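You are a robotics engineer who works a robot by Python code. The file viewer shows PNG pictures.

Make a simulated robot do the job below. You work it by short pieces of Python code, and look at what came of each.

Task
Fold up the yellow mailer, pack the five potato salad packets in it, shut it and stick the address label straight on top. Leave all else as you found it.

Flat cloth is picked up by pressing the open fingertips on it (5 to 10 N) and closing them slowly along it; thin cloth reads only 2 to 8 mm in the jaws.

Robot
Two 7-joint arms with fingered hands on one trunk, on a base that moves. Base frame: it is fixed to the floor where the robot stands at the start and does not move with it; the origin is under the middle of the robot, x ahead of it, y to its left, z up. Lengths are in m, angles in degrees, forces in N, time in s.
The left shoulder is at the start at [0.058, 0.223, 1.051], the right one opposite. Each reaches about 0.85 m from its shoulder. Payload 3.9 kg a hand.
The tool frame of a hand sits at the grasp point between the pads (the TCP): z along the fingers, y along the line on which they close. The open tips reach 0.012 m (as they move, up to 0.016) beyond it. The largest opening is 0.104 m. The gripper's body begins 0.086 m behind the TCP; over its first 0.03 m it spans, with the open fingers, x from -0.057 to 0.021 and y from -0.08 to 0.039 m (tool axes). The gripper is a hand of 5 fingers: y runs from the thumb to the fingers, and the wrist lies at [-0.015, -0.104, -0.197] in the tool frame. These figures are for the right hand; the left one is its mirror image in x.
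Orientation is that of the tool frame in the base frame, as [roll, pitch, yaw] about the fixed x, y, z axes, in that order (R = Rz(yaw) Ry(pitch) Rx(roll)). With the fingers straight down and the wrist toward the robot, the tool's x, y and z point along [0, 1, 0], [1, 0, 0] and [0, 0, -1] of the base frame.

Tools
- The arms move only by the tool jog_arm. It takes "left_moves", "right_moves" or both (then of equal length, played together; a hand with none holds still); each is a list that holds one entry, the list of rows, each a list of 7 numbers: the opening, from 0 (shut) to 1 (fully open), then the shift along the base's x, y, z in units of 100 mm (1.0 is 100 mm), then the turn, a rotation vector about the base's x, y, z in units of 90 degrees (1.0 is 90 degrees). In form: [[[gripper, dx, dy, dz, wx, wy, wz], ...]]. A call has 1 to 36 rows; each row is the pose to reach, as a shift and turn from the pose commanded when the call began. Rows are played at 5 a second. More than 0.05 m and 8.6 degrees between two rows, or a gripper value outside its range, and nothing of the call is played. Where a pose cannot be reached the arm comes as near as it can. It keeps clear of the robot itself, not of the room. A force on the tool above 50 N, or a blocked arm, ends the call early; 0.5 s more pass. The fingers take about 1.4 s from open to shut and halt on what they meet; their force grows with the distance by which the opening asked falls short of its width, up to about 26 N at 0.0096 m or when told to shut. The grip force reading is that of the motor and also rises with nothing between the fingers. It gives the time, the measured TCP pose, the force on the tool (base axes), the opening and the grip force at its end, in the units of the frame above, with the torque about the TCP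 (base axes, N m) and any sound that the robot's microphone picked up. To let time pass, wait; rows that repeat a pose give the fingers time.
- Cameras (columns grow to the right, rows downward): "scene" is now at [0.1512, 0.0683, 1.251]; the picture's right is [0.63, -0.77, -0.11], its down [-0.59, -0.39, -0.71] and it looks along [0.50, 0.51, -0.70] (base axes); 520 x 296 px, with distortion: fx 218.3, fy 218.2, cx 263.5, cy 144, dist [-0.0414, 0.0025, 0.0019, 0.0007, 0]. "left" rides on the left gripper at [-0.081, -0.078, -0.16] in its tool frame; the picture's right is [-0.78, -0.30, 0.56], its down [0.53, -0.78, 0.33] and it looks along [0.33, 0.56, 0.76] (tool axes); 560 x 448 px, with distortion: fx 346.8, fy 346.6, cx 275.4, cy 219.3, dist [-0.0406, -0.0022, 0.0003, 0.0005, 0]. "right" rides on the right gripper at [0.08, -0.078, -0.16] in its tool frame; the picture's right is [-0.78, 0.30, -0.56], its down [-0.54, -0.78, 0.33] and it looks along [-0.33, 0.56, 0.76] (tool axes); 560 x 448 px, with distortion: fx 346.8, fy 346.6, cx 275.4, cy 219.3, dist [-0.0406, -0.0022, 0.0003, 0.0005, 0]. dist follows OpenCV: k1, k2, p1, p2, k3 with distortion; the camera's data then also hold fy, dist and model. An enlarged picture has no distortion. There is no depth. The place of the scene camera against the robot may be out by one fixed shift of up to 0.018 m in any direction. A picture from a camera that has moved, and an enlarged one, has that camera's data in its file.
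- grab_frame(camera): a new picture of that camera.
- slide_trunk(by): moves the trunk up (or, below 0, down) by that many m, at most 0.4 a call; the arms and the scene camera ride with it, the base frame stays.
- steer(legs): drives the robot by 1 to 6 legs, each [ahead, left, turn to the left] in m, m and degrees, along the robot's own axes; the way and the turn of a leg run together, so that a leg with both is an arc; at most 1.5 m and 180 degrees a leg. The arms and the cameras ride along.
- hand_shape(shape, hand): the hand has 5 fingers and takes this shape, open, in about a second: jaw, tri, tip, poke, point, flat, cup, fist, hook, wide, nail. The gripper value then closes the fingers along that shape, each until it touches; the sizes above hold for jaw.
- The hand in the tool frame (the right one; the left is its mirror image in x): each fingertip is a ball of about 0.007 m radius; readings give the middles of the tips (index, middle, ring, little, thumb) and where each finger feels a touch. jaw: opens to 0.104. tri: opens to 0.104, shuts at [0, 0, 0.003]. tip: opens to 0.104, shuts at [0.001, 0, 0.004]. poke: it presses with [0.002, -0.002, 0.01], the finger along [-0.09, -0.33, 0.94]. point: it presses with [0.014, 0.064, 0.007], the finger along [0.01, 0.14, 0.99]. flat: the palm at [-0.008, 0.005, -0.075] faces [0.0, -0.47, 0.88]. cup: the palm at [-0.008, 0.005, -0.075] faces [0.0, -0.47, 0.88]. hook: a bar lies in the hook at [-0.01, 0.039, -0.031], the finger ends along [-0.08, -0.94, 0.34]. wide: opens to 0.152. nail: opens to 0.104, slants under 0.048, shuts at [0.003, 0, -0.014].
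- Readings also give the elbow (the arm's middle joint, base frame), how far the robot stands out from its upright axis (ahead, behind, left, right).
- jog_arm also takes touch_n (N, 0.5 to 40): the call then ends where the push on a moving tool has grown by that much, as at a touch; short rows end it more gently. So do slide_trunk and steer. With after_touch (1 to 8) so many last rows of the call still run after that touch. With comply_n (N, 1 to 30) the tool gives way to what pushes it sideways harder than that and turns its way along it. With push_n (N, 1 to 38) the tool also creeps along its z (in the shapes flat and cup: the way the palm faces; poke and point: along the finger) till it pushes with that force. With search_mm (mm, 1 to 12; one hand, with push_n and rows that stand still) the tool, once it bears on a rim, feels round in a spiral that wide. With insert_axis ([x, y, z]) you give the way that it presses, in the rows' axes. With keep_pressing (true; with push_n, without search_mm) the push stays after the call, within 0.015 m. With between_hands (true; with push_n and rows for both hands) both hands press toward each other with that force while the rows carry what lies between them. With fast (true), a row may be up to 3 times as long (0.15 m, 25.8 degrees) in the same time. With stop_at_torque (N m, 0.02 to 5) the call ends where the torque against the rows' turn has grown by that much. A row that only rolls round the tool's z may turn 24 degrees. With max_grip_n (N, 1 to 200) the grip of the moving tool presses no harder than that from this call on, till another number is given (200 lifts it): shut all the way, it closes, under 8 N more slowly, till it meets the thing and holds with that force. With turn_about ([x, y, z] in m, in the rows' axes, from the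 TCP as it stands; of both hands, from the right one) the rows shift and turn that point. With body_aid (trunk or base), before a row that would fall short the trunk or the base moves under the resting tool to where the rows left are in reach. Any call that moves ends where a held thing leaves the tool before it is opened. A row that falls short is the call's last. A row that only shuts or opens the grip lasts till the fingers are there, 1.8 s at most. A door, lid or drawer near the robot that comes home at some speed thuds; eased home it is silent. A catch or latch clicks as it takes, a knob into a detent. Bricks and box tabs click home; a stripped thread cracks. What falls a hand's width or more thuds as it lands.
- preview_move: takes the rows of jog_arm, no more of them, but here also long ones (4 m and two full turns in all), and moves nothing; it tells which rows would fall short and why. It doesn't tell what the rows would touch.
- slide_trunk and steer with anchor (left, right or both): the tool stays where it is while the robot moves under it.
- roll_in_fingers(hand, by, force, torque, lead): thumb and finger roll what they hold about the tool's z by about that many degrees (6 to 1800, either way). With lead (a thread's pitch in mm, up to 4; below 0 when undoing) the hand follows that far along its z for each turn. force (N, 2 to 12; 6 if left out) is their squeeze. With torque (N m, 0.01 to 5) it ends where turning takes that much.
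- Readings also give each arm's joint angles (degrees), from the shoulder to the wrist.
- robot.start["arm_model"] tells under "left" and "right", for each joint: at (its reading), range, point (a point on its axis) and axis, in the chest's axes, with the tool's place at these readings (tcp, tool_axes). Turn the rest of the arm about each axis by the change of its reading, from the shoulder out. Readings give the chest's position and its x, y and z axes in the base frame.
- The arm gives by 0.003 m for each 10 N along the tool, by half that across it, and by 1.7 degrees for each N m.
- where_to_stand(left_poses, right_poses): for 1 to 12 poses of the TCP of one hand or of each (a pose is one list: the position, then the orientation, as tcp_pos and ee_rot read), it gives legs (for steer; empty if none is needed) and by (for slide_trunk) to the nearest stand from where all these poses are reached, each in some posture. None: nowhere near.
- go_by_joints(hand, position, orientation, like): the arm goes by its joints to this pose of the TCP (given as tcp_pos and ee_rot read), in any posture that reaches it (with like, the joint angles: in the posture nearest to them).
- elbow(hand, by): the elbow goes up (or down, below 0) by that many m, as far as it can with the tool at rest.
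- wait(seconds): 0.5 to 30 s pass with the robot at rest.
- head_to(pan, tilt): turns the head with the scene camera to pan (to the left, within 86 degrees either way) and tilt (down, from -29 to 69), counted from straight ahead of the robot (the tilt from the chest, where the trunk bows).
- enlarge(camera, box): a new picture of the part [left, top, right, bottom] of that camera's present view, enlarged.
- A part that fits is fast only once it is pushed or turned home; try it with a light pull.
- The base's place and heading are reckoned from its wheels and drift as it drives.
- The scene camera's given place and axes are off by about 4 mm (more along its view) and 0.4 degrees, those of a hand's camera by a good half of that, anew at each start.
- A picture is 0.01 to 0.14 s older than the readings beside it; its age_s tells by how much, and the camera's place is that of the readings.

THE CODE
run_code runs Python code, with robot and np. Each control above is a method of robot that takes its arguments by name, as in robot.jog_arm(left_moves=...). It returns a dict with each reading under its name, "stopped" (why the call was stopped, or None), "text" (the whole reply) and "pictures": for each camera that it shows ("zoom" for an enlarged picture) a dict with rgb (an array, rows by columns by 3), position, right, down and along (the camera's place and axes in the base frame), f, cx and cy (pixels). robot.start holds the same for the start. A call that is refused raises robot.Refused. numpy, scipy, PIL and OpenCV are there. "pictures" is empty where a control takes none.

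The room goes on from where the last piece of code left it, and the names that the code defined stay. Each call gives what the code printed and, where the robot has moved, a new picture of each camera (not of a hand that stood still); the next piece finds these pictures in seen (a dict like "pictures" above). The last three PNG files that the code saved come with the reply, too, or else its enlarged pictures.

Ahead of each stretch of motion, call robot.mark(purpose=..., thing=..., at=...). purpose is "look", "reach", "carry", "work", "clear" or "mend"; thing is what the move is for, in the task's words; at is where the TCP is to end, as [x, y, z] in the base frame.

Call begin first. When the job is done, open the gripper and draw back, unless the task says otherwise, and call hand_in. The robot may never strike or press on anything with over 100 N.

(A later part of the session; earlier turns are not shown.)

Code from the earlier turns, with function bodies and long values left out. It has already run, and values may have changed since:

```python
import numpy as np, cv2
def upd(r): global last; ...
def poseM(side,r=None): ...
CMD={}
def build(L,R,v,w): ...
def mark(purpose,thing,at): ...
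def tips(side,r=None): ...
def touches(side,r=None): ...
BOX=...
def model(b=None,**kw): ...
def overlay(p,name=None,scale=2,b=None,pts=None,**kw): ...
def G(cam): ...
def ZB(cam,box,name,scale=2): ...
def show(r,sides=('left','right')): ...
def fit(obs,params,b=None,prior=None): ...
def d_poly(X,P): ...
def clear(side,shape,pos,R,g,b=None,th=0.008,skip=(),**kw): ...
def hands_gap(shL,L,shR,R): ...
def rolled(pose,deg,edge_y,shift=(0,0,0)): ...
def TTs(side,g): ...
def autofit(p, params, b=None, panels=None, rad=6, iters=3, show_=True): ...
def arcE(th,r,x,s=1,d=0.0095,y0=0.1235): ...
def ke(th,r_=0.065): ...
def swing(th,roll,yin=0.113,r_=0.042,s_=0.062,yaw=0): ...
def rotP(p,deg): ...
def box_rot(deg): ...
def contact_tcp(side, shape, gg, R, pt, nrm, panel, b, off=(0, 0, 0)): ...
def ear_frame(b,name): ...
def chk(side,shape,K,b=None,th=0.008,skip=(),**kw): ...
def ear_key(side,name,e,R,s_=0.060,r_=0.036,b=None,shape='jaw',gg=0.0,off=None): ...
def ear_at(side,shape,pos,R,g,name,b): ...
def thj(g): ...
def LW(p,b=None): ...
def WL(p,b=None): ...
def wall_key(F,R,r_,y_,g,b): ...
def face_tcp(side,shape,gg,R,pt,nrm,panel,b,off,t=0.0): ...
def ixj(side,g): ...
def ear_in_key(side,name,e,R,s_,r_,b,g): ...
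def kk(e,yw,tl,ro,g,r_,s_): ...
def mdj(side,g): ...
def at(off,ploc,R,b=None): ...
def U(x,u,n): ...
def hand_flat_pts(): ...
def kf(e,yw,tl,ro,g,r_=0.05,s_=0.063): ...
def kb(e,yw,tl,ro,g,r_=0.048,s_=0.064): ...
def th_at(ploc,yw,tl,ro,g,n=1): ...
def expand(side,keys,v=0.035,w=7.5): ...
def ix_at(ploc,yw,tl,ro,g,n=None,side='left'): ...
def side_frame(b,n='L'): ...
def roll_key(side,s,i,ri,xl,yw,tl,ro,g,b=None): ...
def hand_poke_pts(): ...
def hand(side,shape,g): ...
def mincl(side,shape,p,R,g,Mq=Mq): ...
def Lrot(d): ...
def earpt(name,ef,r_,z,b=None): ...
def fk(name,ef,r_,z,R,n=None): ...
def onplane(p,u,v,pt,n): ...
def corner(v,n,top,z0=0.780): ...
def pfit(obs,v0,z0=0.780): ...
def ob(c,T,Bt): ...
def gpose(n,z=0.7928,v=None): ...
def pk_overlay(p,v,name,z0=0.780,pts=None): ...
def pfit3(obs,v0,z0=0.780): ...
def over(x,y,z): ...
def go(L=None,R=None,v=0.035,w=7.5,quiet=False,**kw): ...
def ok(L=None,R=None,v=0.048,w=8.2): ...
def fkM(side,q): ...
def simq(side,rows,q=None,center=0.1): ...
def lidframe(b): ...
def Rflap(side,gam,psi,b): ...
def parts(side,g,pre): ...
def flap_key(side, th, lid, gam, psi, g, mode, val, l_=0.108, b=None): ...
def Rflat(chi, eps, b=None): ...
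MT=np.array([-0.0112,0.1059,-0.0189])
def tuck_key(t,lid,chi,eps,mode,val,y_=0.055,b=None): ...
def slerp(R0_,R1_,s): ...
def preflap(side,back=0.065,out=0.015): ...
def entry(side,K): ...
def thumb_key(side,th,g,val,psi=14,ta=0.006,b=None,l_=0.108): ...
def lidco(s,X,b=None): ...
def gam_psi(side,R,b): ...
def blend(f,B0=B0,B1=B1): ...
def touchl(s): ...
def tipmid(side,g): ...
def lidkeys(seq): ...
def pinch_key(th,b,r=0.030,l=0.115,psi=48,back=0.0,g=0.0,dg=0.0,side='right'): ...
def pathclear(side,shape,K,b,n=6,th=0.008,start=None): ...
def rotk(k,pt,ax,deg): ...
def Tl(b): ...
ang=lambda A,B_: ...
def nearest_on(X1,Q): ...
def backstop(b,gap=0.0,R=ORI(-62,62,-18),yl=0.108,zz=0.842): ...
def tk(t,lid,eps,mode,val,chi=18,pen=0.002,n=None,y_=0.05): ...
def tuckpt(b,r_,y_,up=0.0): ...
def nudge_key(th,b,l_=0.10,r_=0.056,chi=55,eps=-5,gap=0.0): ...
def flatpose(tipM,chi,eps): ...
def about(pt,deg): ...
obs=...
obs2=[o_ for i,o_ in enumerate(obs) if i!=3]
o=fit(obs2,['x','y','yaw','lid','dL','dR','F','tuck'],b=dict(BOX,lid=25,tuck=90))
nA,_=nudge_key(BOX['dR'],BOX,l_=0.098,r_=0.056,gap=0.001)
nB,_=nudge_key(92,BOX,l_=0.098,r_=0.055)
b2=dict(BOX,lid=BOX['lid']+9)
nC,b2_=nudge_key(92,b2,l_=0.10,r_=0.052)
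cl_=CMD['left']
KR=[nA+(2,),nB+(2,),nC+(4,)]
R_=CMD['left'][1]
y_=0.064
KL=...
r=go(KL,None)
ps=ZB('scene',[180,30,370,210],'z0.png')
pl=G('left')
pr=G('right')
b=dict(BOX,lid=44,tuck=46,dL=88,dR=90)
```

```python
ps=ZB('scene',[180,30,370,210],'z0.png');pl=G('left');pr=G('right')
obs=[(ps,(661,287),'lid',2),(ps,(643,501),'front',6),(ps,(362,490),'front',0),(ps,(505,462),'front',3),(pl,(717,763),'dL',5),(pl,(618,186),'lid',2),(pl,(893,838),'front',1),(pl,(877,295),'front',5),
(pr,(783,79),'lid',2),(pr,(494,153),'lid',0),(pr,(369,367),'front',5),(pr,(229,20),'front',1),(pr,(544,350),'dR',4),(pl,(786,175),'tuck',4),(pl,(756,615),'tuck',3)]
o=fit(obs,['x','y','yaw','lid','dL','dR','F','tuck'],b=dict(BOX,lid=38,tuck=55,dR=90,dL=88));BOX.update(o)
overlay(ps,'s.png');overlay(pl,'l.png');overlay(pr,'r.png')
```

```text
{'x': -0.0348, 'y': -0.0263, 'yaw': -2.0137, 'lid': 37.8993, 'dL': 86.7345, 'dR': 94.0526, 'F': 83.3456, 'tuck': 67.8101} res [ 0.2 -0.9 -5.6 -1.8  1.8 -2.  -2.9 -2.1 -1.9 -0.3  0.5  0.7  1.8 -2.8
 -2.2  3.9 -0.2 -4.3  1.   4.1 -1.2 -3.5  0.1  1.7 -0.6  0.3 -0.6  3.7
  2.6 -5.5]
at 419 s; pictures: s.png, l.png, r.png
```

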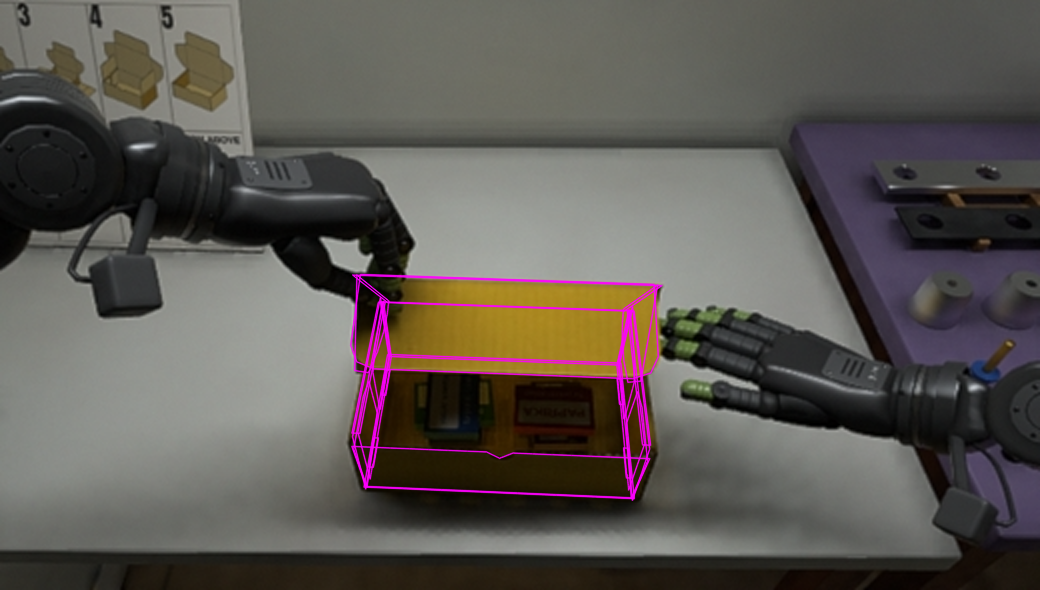

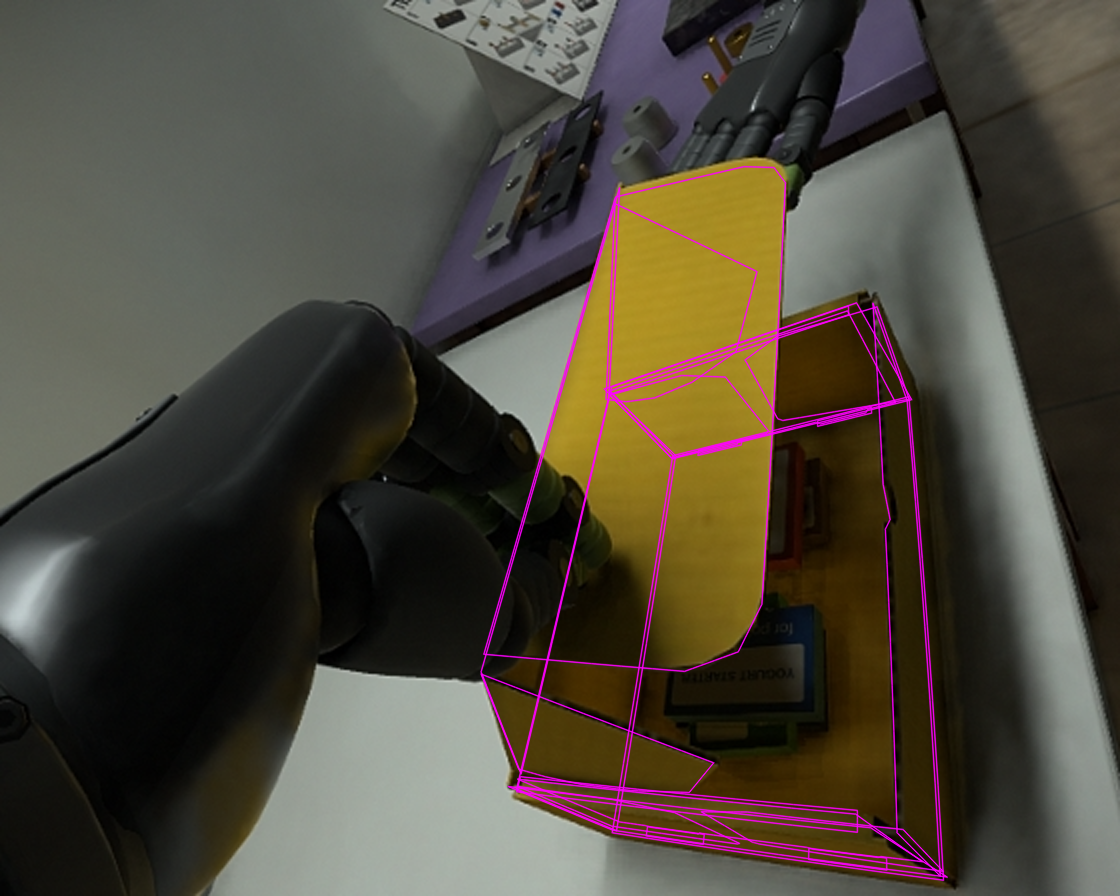

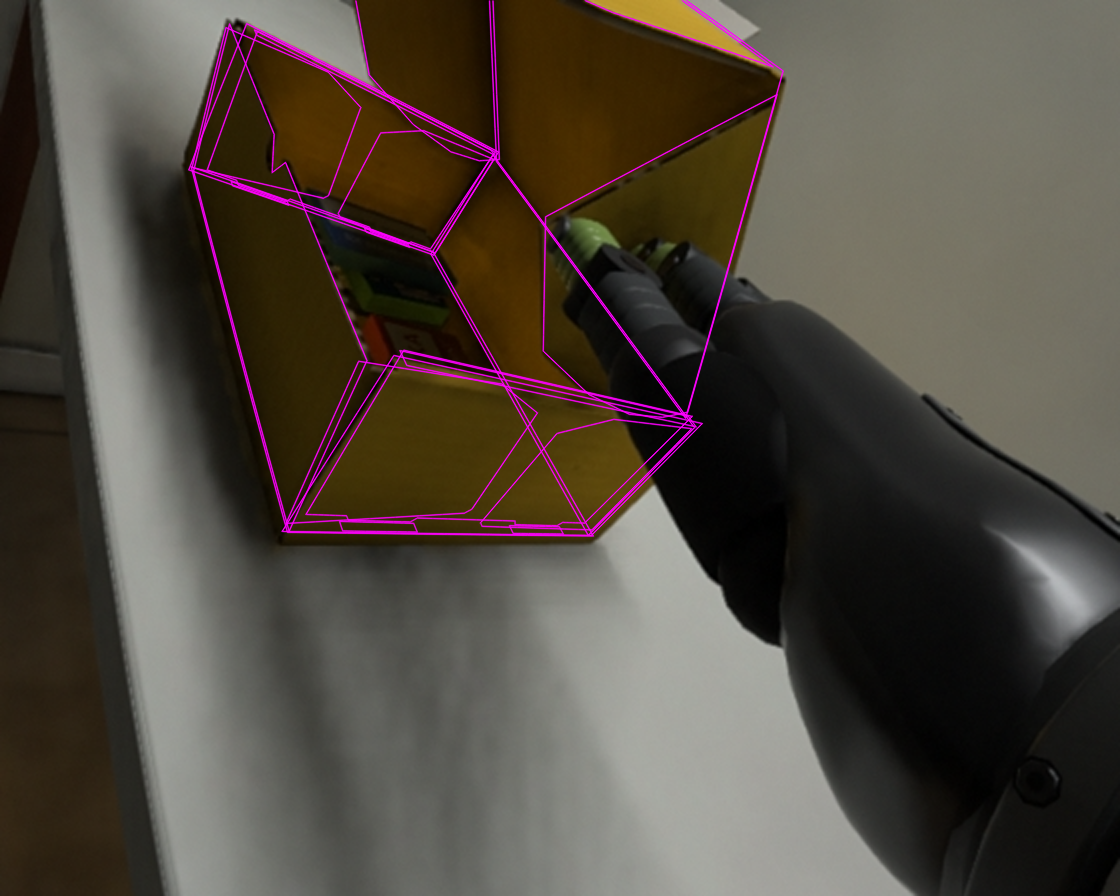

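```python
BOX.update(F=85,dR=88,dL=88)
def corner(b,y_=0.098):
    o_,a,ey,c=lidframe(b);return o_+c*0.1615-a*0.002+ey*y_
pL=poseM('left')[0];print('corner rel TCP',(corner(BOX)-pL).round(4), 'touch rel corner',(np.array(touches('left')[2])-corner(BOX)).round(4))
dzL=pL[2]-corner(BOX)[2]
def lkey(lid,dx,pre,n):
    C=corner(dict(BOX,lid=lid));return (np.array([C[0]-dx,0.065,C[2]+dzL-pre]),CMD['left'][1],0.0,n)
KL=[lkey(43,0.024,0.006,2),lkey(48.5,0.0215,0.006,2),lkey(54,0.020,0.005,2)]
print([k[0].round(4) for k in KL],CMD['left'][0])
b36=dict(BOX,lid=54,tuck=62);BOX0=dict(BOX);BOX.update(b36)
kp,who,bp=tk(48,54,30,'edge',.022,chi=20,pen=-0.004);print(kp[0].round(3),(kp[0]+kp[1]@MT).round(3),(kp[0]+kp[1]@[-.015,-.104,-.197]).round(3))
cr_=CMD['right']
A1=flatpose((-0.065,-0.175,0.922),55,-3);A2=flatpose((-0.13,-0.17,0.945),52,5);A3=flatpose((-0.165,-0.08,0.975),38,18)
KR=[A1+(2,),A2+(2,),A3,kp]
for bb_ in(BOX0,dict(BOX,tuck=48)):print(pathclear('right','flat',KR[1:],bb_,th=0.02,start=A1))
print(hands_gap('jaw',KL[-1],'flat',kp),clear('left','jaw',*KL[-1][:3],b=BOX))
P_,a_=build(KL,KR,0.042,8.2);pv=robot.preview_move(**a_);print(len(a_['left_moves'][0]),pv['text'][:300])
```

```text
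corner rel TCP [ 0.0292  0.0065 -0.0041] touch rel corner [-0.0022  0.0008 -0.0024]
[array([-0.0833,  0.065 ,  0.9802]), array([-0.0917,  0.065 ,  0.9691]), array([-0.0999,  0.065 ,  0.9581])] [-0.078  0.064  0.989]
[-0.188  0.018  0.865] [-0.148  0.035  0.964] [-0.398 -0.052  0.889]
{'tuck': ('mtip', 13, 1, np.float64(0.5))}
{'tuck': ('mtip', 4, 1, np.float64(0.33))}
('ix0', 'mtip', 35) {'lid': ('rtip', -1), 'tuck': ('mtip', -6)}
11 every row is in reach
left fingertips at the last pose, as now bent (base frame): [[0.51, 0.232, 0.956], [0.52, 0.247, 0.957], [0.532, 0.259, 0.96], [0.542, 0.27, 0.972], [0.513, 0.24, 0.96]]
right fingertips at the last pose, as now bent (base frame): [[0.458, 0.202, 0.955], [0.479, 0.191, 0.965],
at 419 s; pictures: scene
```

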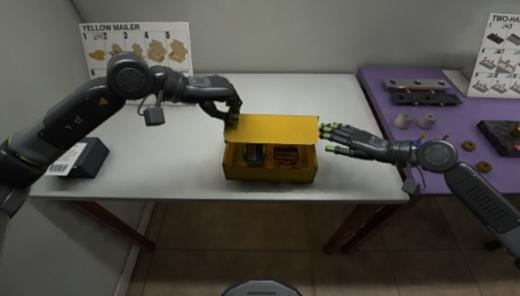

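```python
KL=[lkey(43,0.026,0.006,2),lkey(48.5,0.0235,0.006,2),lkey(54,0.022,0.006,2)]
A1=flatpose((-0.065,-0.178,0.922),55,-3);A2=flatpose((-0.135,-0.182,0.948),52,5);A3=flatpose((-0.172,-0.09,0.98),38,18)
KR=[A1+(2,),A2+(2,),A3,kp]
print(pathclear('right','flat',KR[1:],dict(BOX,tuck=48),th=0.02,start=A1));assert ok(KL,KR)
mark('work','lid of the mailer',KL[-1][0])
r=go(KL,KR,v=0.042,w=8.2)
ps=ZB('scene',[180,30,370,210],'z0.png');pl=G('left');pr=G('right')
overlay(ps,'s.png');overlay(pl,'l.png');overlay(pr,'r.png')
```

```text
{'tuck': ('ltip', 5, 2, np.float64(1.0))}
  off left [-0.0001  0.0027  0.0037] 0.7
  off right [0.     0.0018 0.0011] 0.6
t 422.3 stopped None
left M [-0.102   0.0677  0.9608] [-67.4, 18.4, -0.1] F [-1.2  0.6  2.1] open 0.0 grip 26.1 q [60, 48, -57, 112, -95, 51, 165]
   index [-0.1069  0.061   0.958 ] thumb [-0.1005  0.0677  0.9601]
right M [-0.1875  0.02    0.8661] [15.7, 56.8, -10.2] F [ 0.1 -0.5 -0.2] open 0.096 grip 0.0 q [0, 20, -60, 120, 104, 47, -113]
   index [-0.1646  0.0562  0.957 ] thumb [-0.209   0.0683  0.9321]
   touch left [None, None, [-0.0762, 0.073, 0.9542], None, None]
at 422 s; pictures: scene, right, left, s.png, l.png, r.png
```

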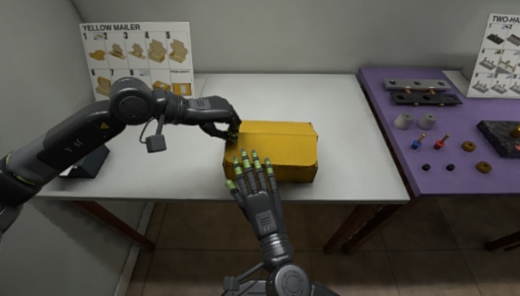

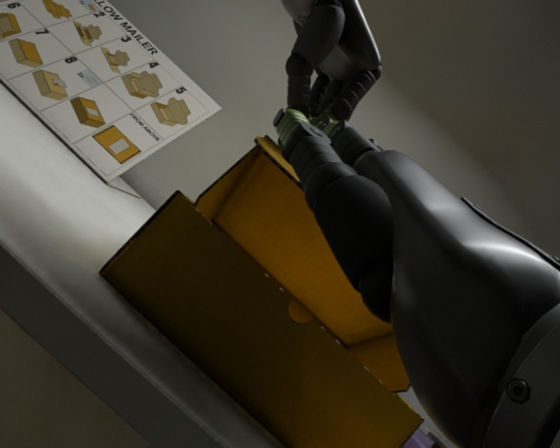

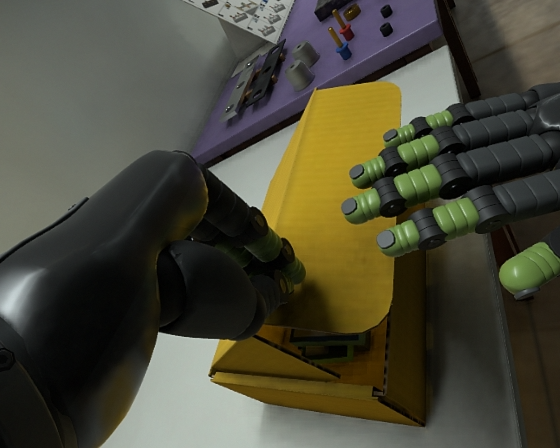

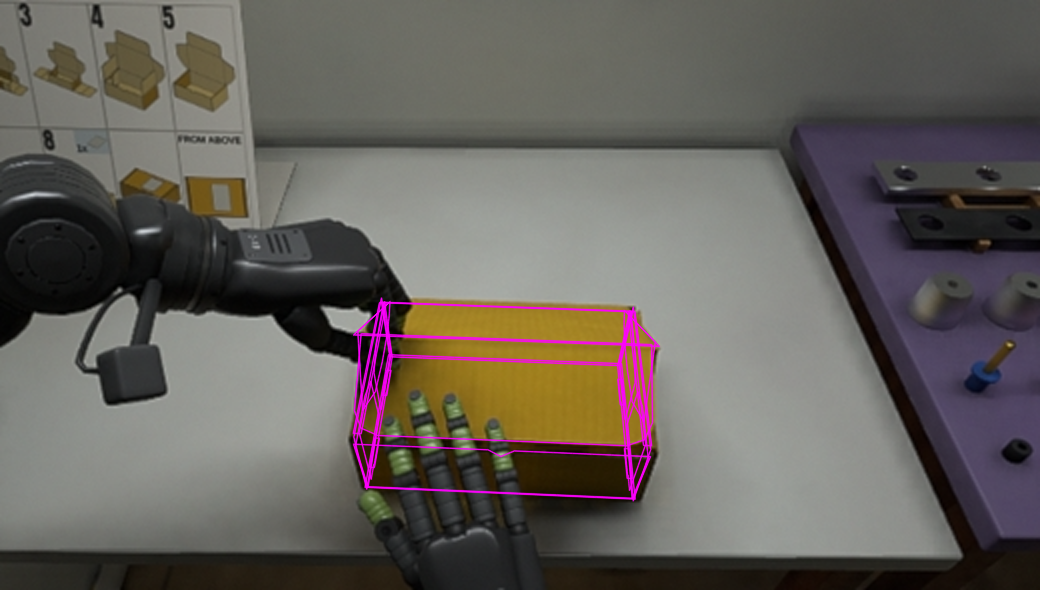

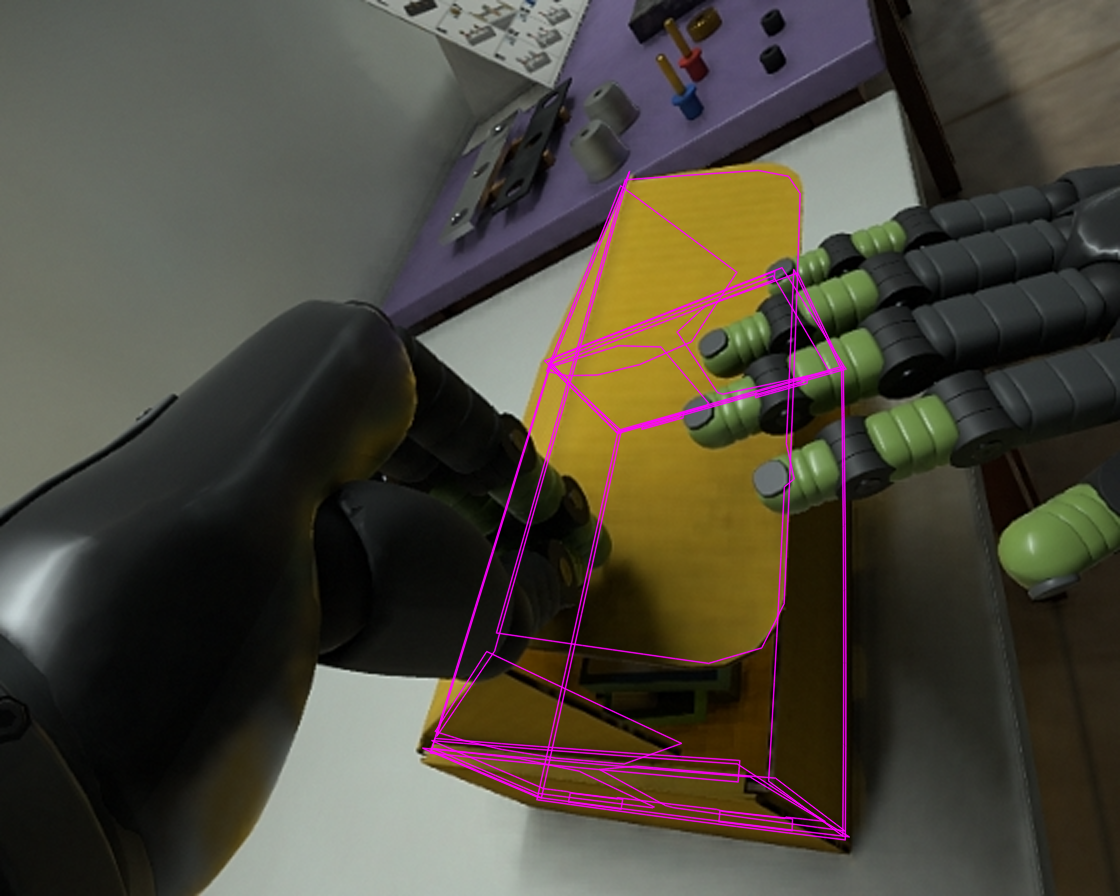

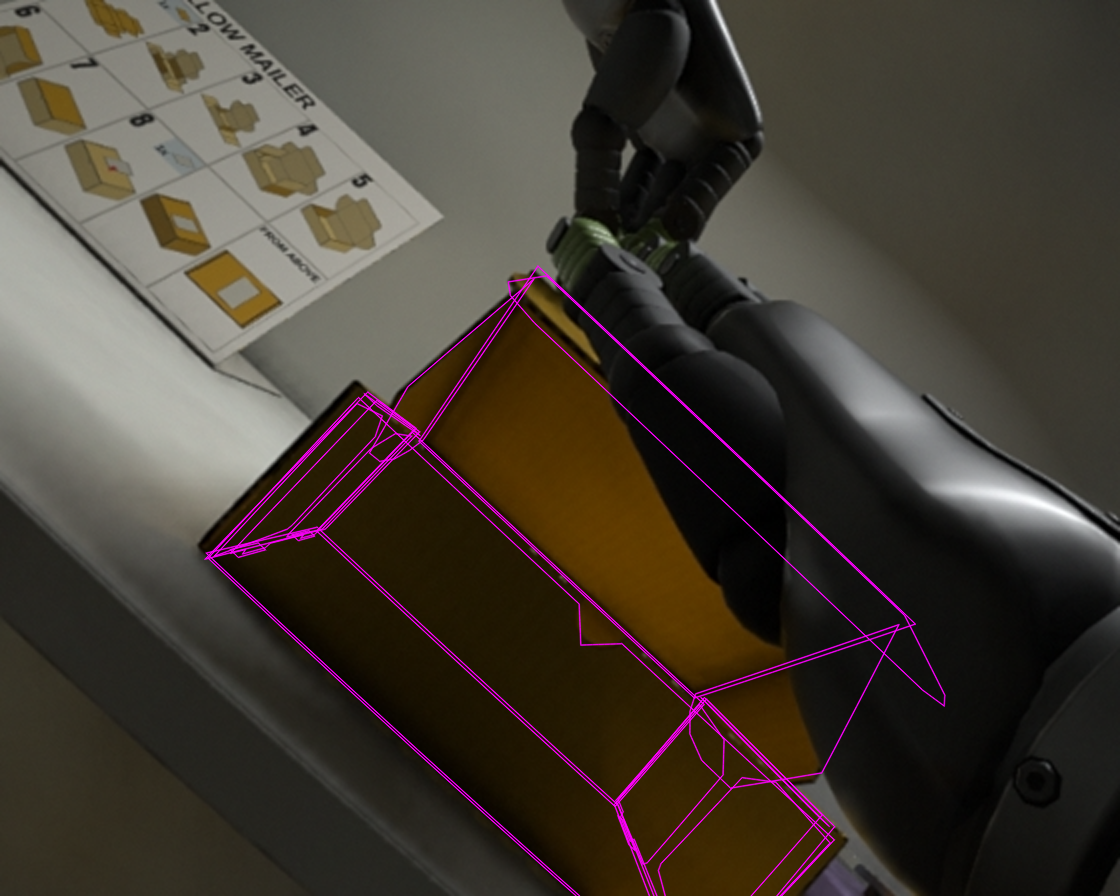

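```python
obs=[(ps,(656,347),'lid',2),(ps,(643,500),'front',6),(ps,(362,488),'front',0),(ps,(635,307),'lid',3),(pl,(679,752),'dL',5),(pl,(631,180),'lid',2),(pl,(765,792),'front',1),(pl,(431,733),'lid',0),
(pr,(359,383),'front',1),(pr,(843,838),'front',5),(pr,(421,434),'lid',0),(pr,(697,697),'lid',3),(pl,(801,190),'tuck',4),(pl,(783,605),'tuck',3),(pr,(818,781),'dR',5)]
o=fit(obs,['x','y','yaw','lid','dL','dR','F','tuck']);BOX.update(o);print(corner(BOX).round(4),touches('left')[2])
def lidtop_key(b,l_,y_,R=None,pen=0.0,n=None):
    R=CMD['left'][1] if R is None else R;o_,a,ey,c=lidframe(b);Q=model(b)['lid']-a*0.002
    N,P,rr=hand('left','jaw',0.0);ix=np.array([-0.0049,-0.0067,-0.0028]);base=o_+c*l_+ey*y_-ix
    for d in np.arange(0.04,-0.01,-0.0005):
        ds_=d_poly(P@R.T+base-a*d,Q)-rr
        if ds_.min()<=0:break
    return (base-a*(d-pen),R,0.0)+((n,) if n else ()),N[ds_.argmin()]
lt,who=lidtop_key(BOX,0.068,0.072);print(lt[0].round(4),who,clear('left','jaw',*lt,th=0.03))
N,P,rr=hand('left','jaw',0.0);d=d_poly(P@lt[1].T+lt[0],model()['lid'])-rr;print([(N[i],int(d[i]*1000)) for i in np.argsort(d)[:24:2]])
k1,who,_=tk(72,BOX['lid'],35,'tip',.054,chi=20,pen=0.002,y_=0.045);print(k1[0].round(3),who,hands_gap('jaw',tuple(CMD['left']),'flat',k1))
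cl_=CMD['left']
KL=[tuple(cl_)+(3,),(cl_[0]+[0.006,0,0.016],cl_[1],0.0,1),(lt[0]+[-0.025,0.008,0.055],cl_[1],0.0,2),(lt[0]+[0.004,0,0.012],cl_[1],0.0,2),(lt[0]+[0,0,-0.001],cl_[1],0.0,2)]
print(pathclear('left','jaw',KL[2:4],dict(BOX,tuck=72),th=0.02,start=KL[1]),ok(KL,[k1+(3,)]))
```

```text
{'x': -0.033, 'y': -0.0257, 'yaw': -2.6635, 'lid': 54.9877, 'dL': 87.3886, 'dR': 85.7198, 'F': 82.9438, 'tuck': 57.3242} res [ 0.3  0.9 -6.1 -1.3  1.7 -2.4 -4.9  1.8 -1.2 -0.2  1.2 -2.5  1.2 -2.7
  0.6  1.  -2.4  5.7 -4.8  1.1 -0.9  3.7 -1.5  0.3  1.6 -0.6 -0.1  0.8
  0.9 -1. ]
[-0.0786  0.0745  0.9568] [-0.0762, 0.073, 0.9542]
[0.0065 0.0515 0.9129] thtip {'lid': ('thtip', 1), 'dL': ('th1', 13)}
[('thtip', 1), ('ixtip', 5), ('th0', 8), ('th1', 10), ('mtip', 13), ('th1', 16), ('mtip', 17), ('ix1', 20), ('th2', 21), ('m0', 25), ('th2', 27), ('m1', 29)]
[-0.161  0.007  0.827] ltip ('ixtip', 'mtip', 35)
{'lid': ('thtip', 5, 0, np.float64(0.17)), 'tuck': ('thtip', 4, 0, np.float64(0.33)), 'dL': ('thtip', 17, 0, np.float64(0.33))} True
at 422 s; pictures: scene
```

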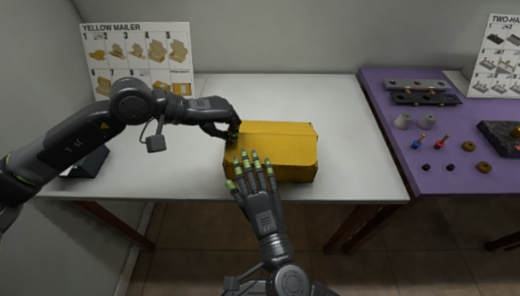

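```python
IXL=np.array([-0.0049,-0.0067,-0.0028])
def ltop(b,l_,y_,pen=0.0,n=None):
    o_,a,ey,c=lidframe(b);return (o_+c*l_+ey*y_-a*(0.009-pen)-IXL,CMD['left'][1],0.0)+((n,) if n else ())
lt=ltop(BOX,0.068,0.072);print(lt[0])
KL=[tuple(cl_)+(3,),(cl_[0]+[0.004,0,0.02],cl_[1],0.0,1),(np.array([-0.035,0.058,0.974]),cl_[1],0.0,2),(lt[0]+[0.004,0,0.014],cl_[1],0.0,2),(lt[0]+[0,0,-0.003],cl_[1],0.0,2)]
print(pathclear('left','jaw',KL[2:4],dict(BOX,tuck=72),th=0.02,start=KL[1]));assert ok(KL,[k1+(3,)])
mark('work','tuck flap of the mailer',k1[0])
r=go(KL,[k1+(3,)])
ps=ZB('scene',[180,30,370,210],'z0.png');pl=G('left');pr=G('right')
overlay(ps,'s.png',tuck=72);overlay(pl,'l.png',tuck=72);overlay(pr,'r.png',tuck=72)
```

```text
[0.00562217 0.0515091  0.91165787]
{'lid': ('thtip', 8, 0, np.float64(0.33)), 'tuck': ('thtip', 8, 0, np.float64(0.33))}
  off left [-0.0024  0.0026  0.0025] 0.7
  off right [-0.0007  0.0009 -0.0023] 0.6
t 425.6 stopped None
left M [0.0032 0.0541 0.9112] [-67.4, 18.4, -0.1] F [ 0.5 -0.7  3. ] open 0.0 grip 26.0 q [62, 33, -57, 83, -89, 52, 145]
   index [-0.0017  0.0474  0.9084] thumb [0.0047 0.0542 0.9105]
right M [-0.1618  0.0077  0.8246] [14.4, 61.6, -11.5] F [-1.   0.6  0.3] open 0.0001 grip 0.1 q [3, 21, -60, 109, 89, 46, -94]
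   index [-0.1464  0.0439  0.9172] thumb [-0.1885  0.0562  0.8886]
   touch right [[-0.1435, 0.0436, 0.9111], None, None, None, None]
at 426 s; pictures: scene, right, left, s.png, l.png, r.png
```

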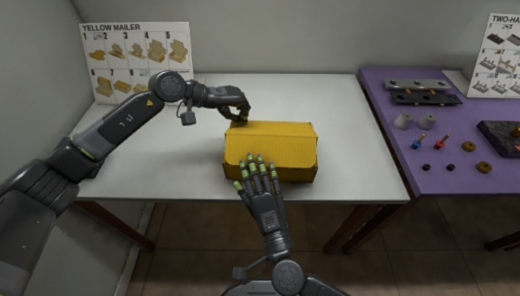

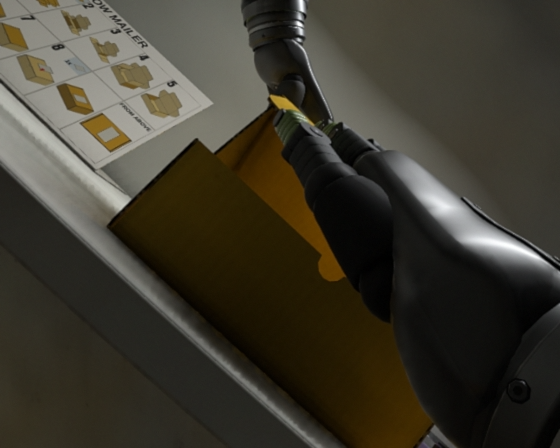

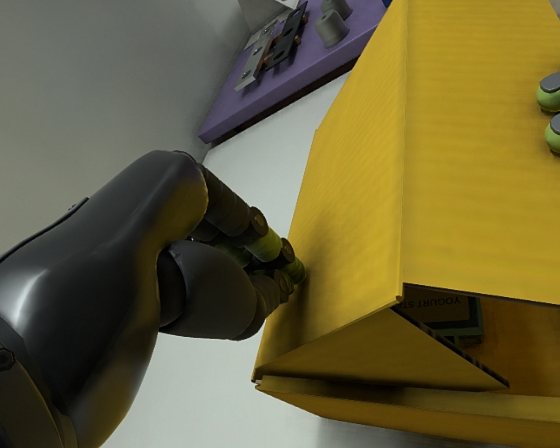

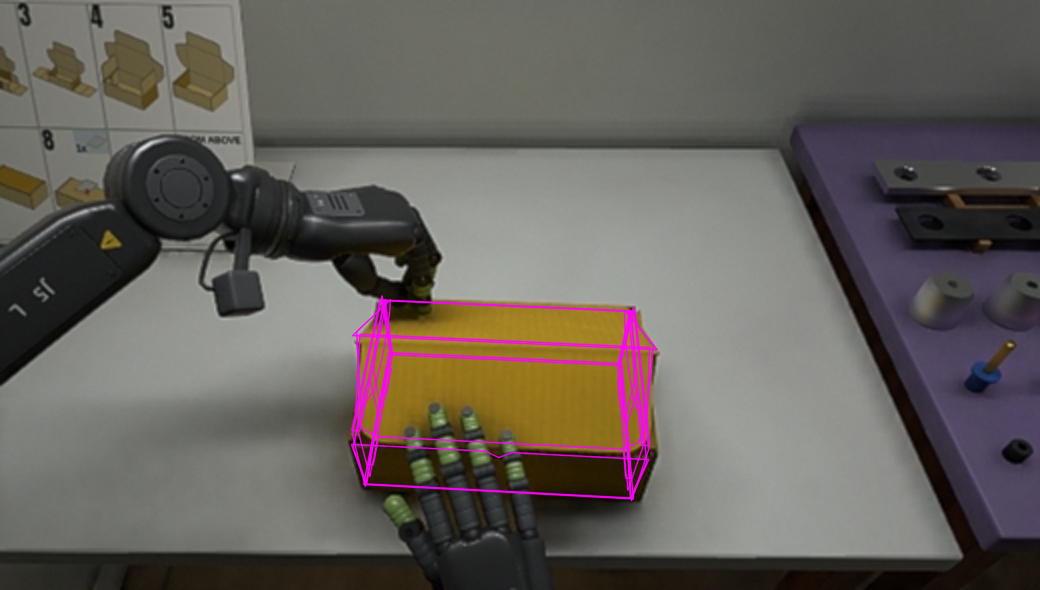

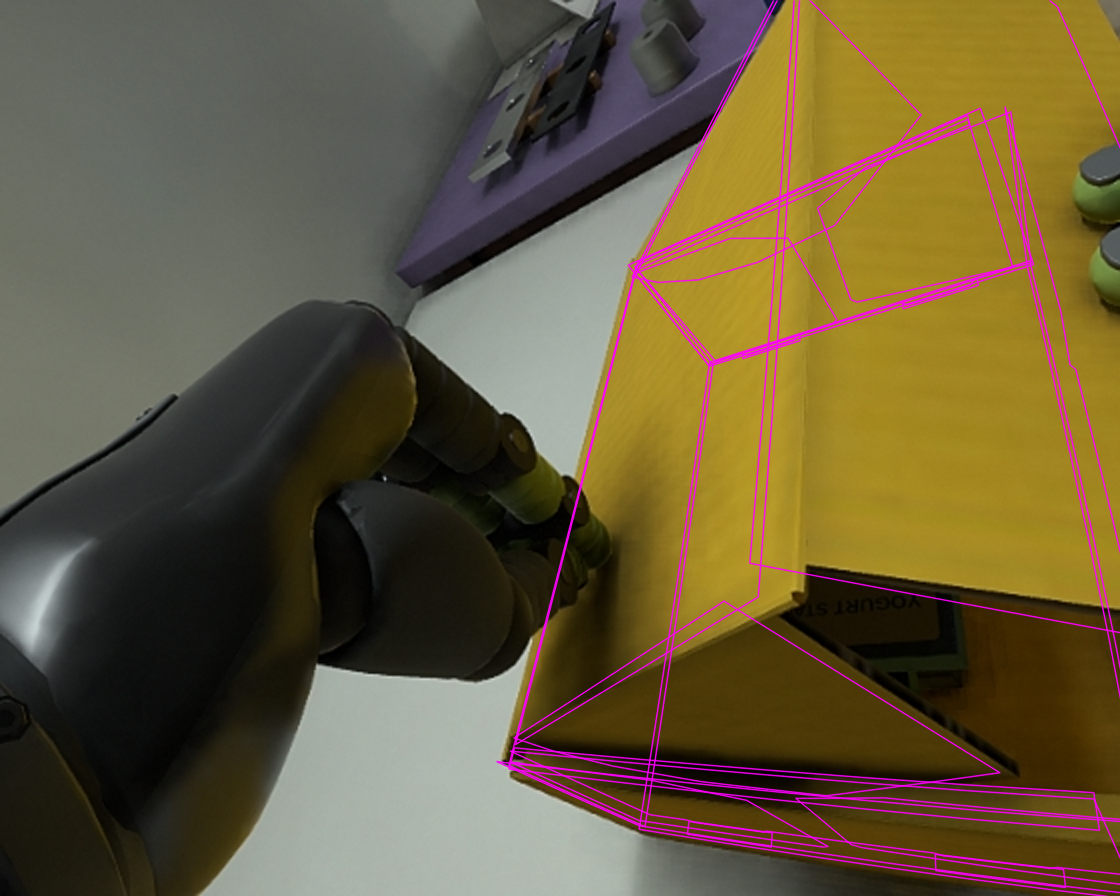

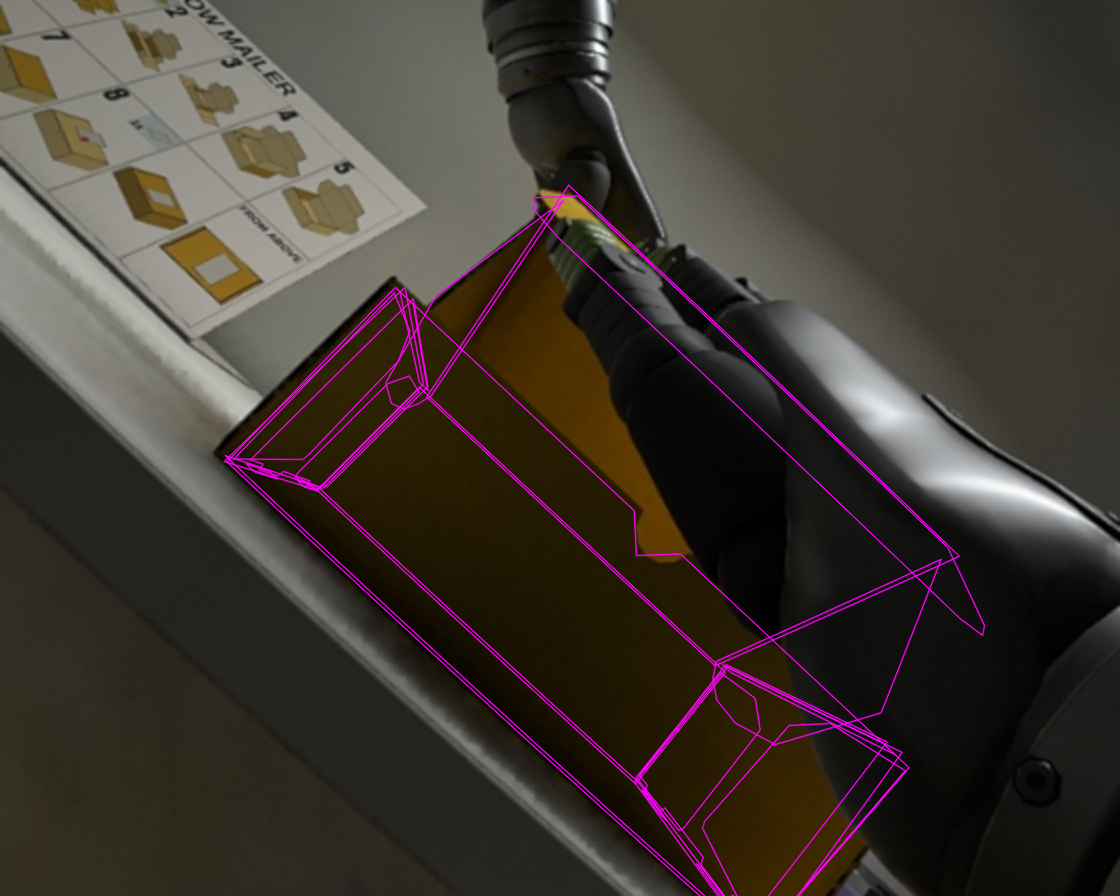

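```python
obs=[(ps,(658,353),'lid',2),(ps,(643,500),'front',6),(ps,(362,488),'front',0),(ps,(635,307),'lid',3),(pl,(1016,775),'dL',5),(pl,(803,598),'lid',1),(pl,(512,740),'lid',0),(pl,(632,264),'lid',3),
(pr,(393,279),'front',1),(pr,(218,452),'front',0),(ps,(632,451),'tuck',4),(ps,(376,440),'tuck',3)]
o=fit(obs,['x','y','yaw','lid','F','tuck']);BOX.update(o)
print('index on tuck',touches('right')[0])
KR=[]
for t_,eps,r_,pen in((82,37,.053,.002),(95,39,.051,.003),(108,40,.049,.004)):
    k,who,b_=tk(t_,BOX['lid'],eps,'tip',r_,chi=20,pen=0.0,y_=0.045)
    o_,a,ey,c=lidframe(b_);tt=np.radians(t_);nn=-a*np.cos(tt)+c*np.sin(tt);k=(k[0]-nn*(pen+0.002),k[1],1.0,3);KR.append(k)
    m=model(b_);tip=(m['tuck'][3]+m['tuck'][4])/2
    print(t_,k[0].round(3),who,(tip-[BOX['x'],BOX['y'],0]).round(4),clear('right','flat',*k[:3],b=b_,th=0.02))
assert ok(None,KR)
r=go(None,KR)
ps=ZB('scene',[180,30,370,210],'z0.png');pl=G('left');pr=G('right')
overlay(ps,'s.png',tuck=108);overlay(pl,'l.png',tuck=108);overlay(pr,'r.png',tuck=108);show(r,['left'])
```

```text
{'x': -0.0351, 'y': -0.0268, 'yaw': -2.7877, 'lid': 56.7524, 'F': 76.659, 'tuck': 46.702} res [-0.2  2.4 -5.4 -0.1  2.  -1.5 -4.1  2.7  0.3 -0.6 -0.8  0.9  4.   0.2
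  2.7  5.5 -0.8  0.8  4.6  5.3 -2.   0.6 -2.1 -0.7]
index on tuck [-0.1435, 0.0436, 0.9111]
82 [-0.152  0.006  0.811] mtip [-0.103   0.005   0.8923] {'tuck': ('mtip', -2)}
95 [-0.137  0.005  0.803] mtip [-0.0883  0.0043  0.8825] {'tuck': ('mtip', -3)}
108 [-0.123  0.004  0.799] mtip [-0.0718  0.0035  0.8763] {'front': ('ix0', 13), 'tuck': ('mtip', -4)}
  off right [-0.0003 -0.0005  0.0001] 1.3
t 428.0 stopped None
right M [-0.1236  0.0036  0.7996] [13.1, 67.3, -13.2] F [-4.2 -0.5  1.6] open 0.0001 grip 0.0 q [9, 20, -62, 96, 78, 49, -78]
   index [-0.1177  0.0402  0.893 ] thumb [-0.1566  0.0525  0.8603]
   touch right [None, [-0.0997, 0.0222, 0.902], [-0.1014, -0.0009, 0.9008], None, None]
t 428.0 stopped None
left M [0.003  0.0541 0.911 ] [-67.4, 18.3, -0.1] F [ 2.8 -0.6  2.4] open 0.0 grip 26.5 q [62, 33, -57, 83, -89, 52, 145]
   index [-0.002   0.0474  0.9082] thumb [0.0045 0.0541 0.9103]
   touch right [None, [-0.0997, 0.0222, 0.902], [-0.1014, -0.0009, 0.9008], None, None]
at 428 s; pictures: scene, right, s.png, l.png, r.png
```

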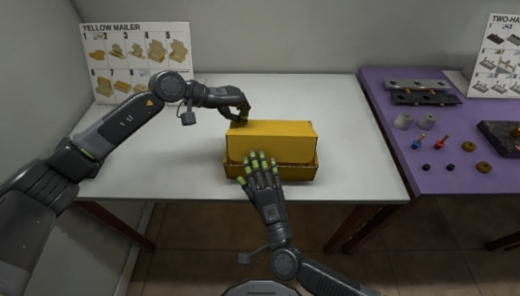

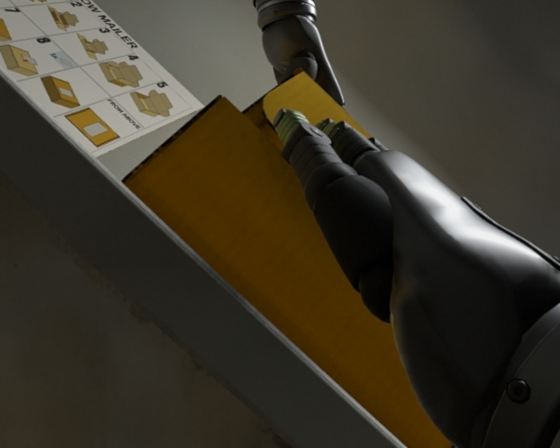

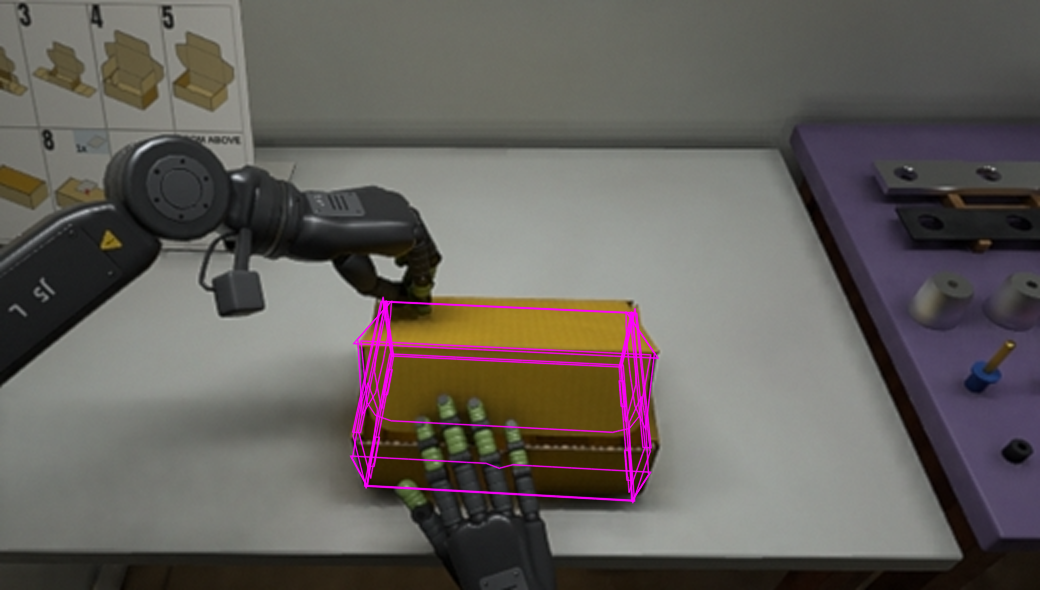

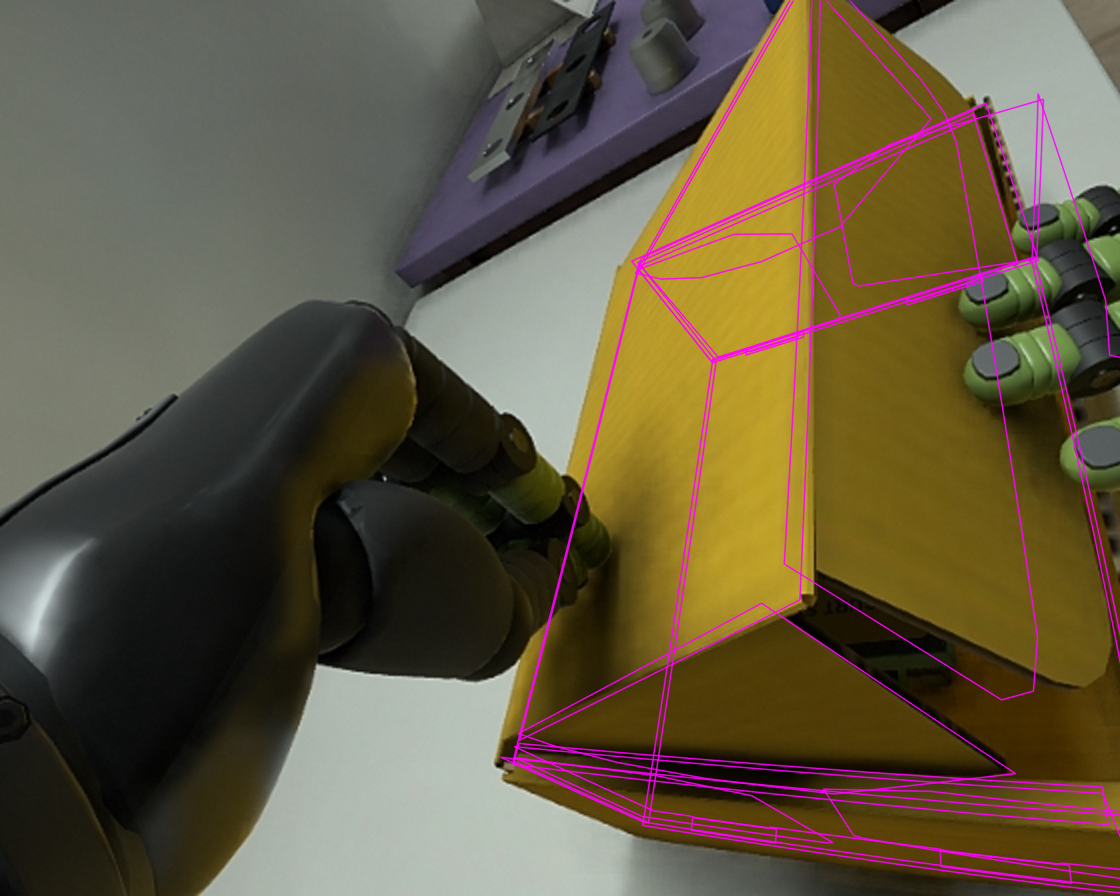

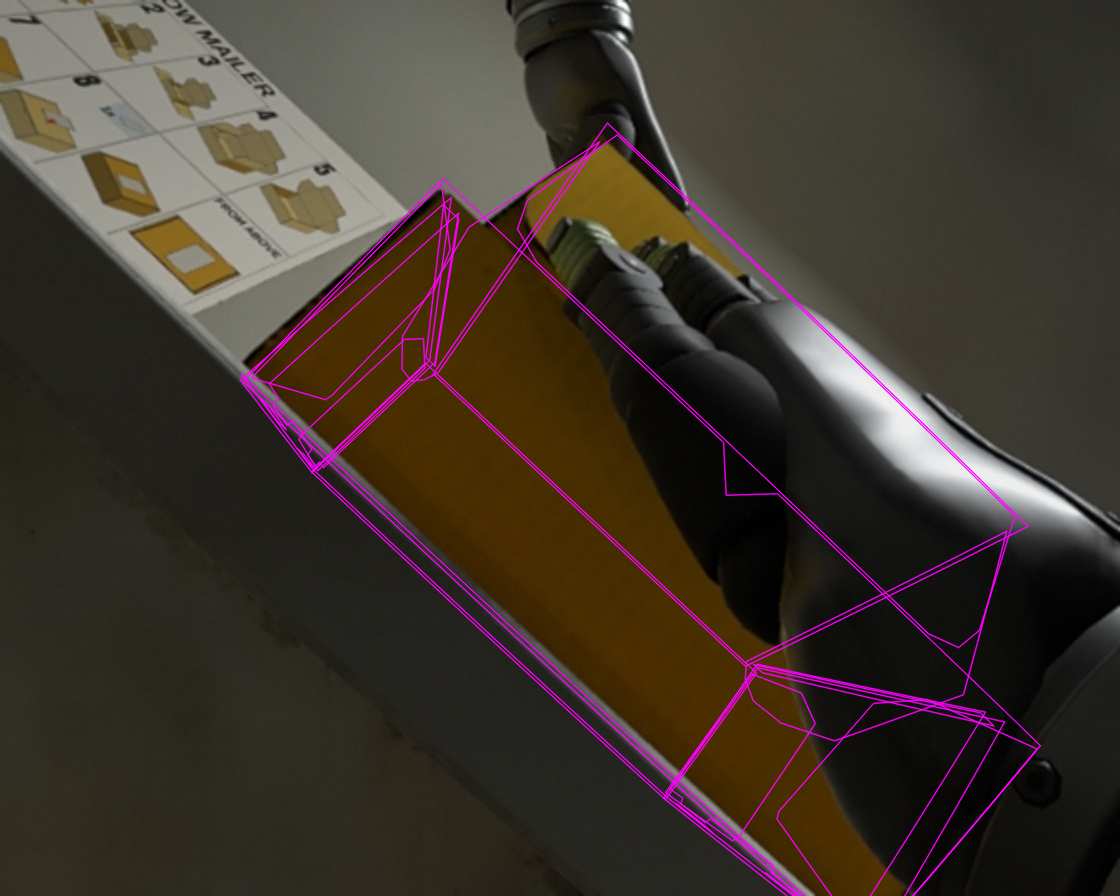

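```python
ps=ZB('scene',[215,125,335,193],'zs.png');pl=G('left');pr=G('right')
zl=ZB('left',[440,10,560,130],'zl.png');zr=ZB('right',[200,60,330,170],'zr.png')
```

```text
at 428 s; pictures: zs.png, zl.png, zr.png
```

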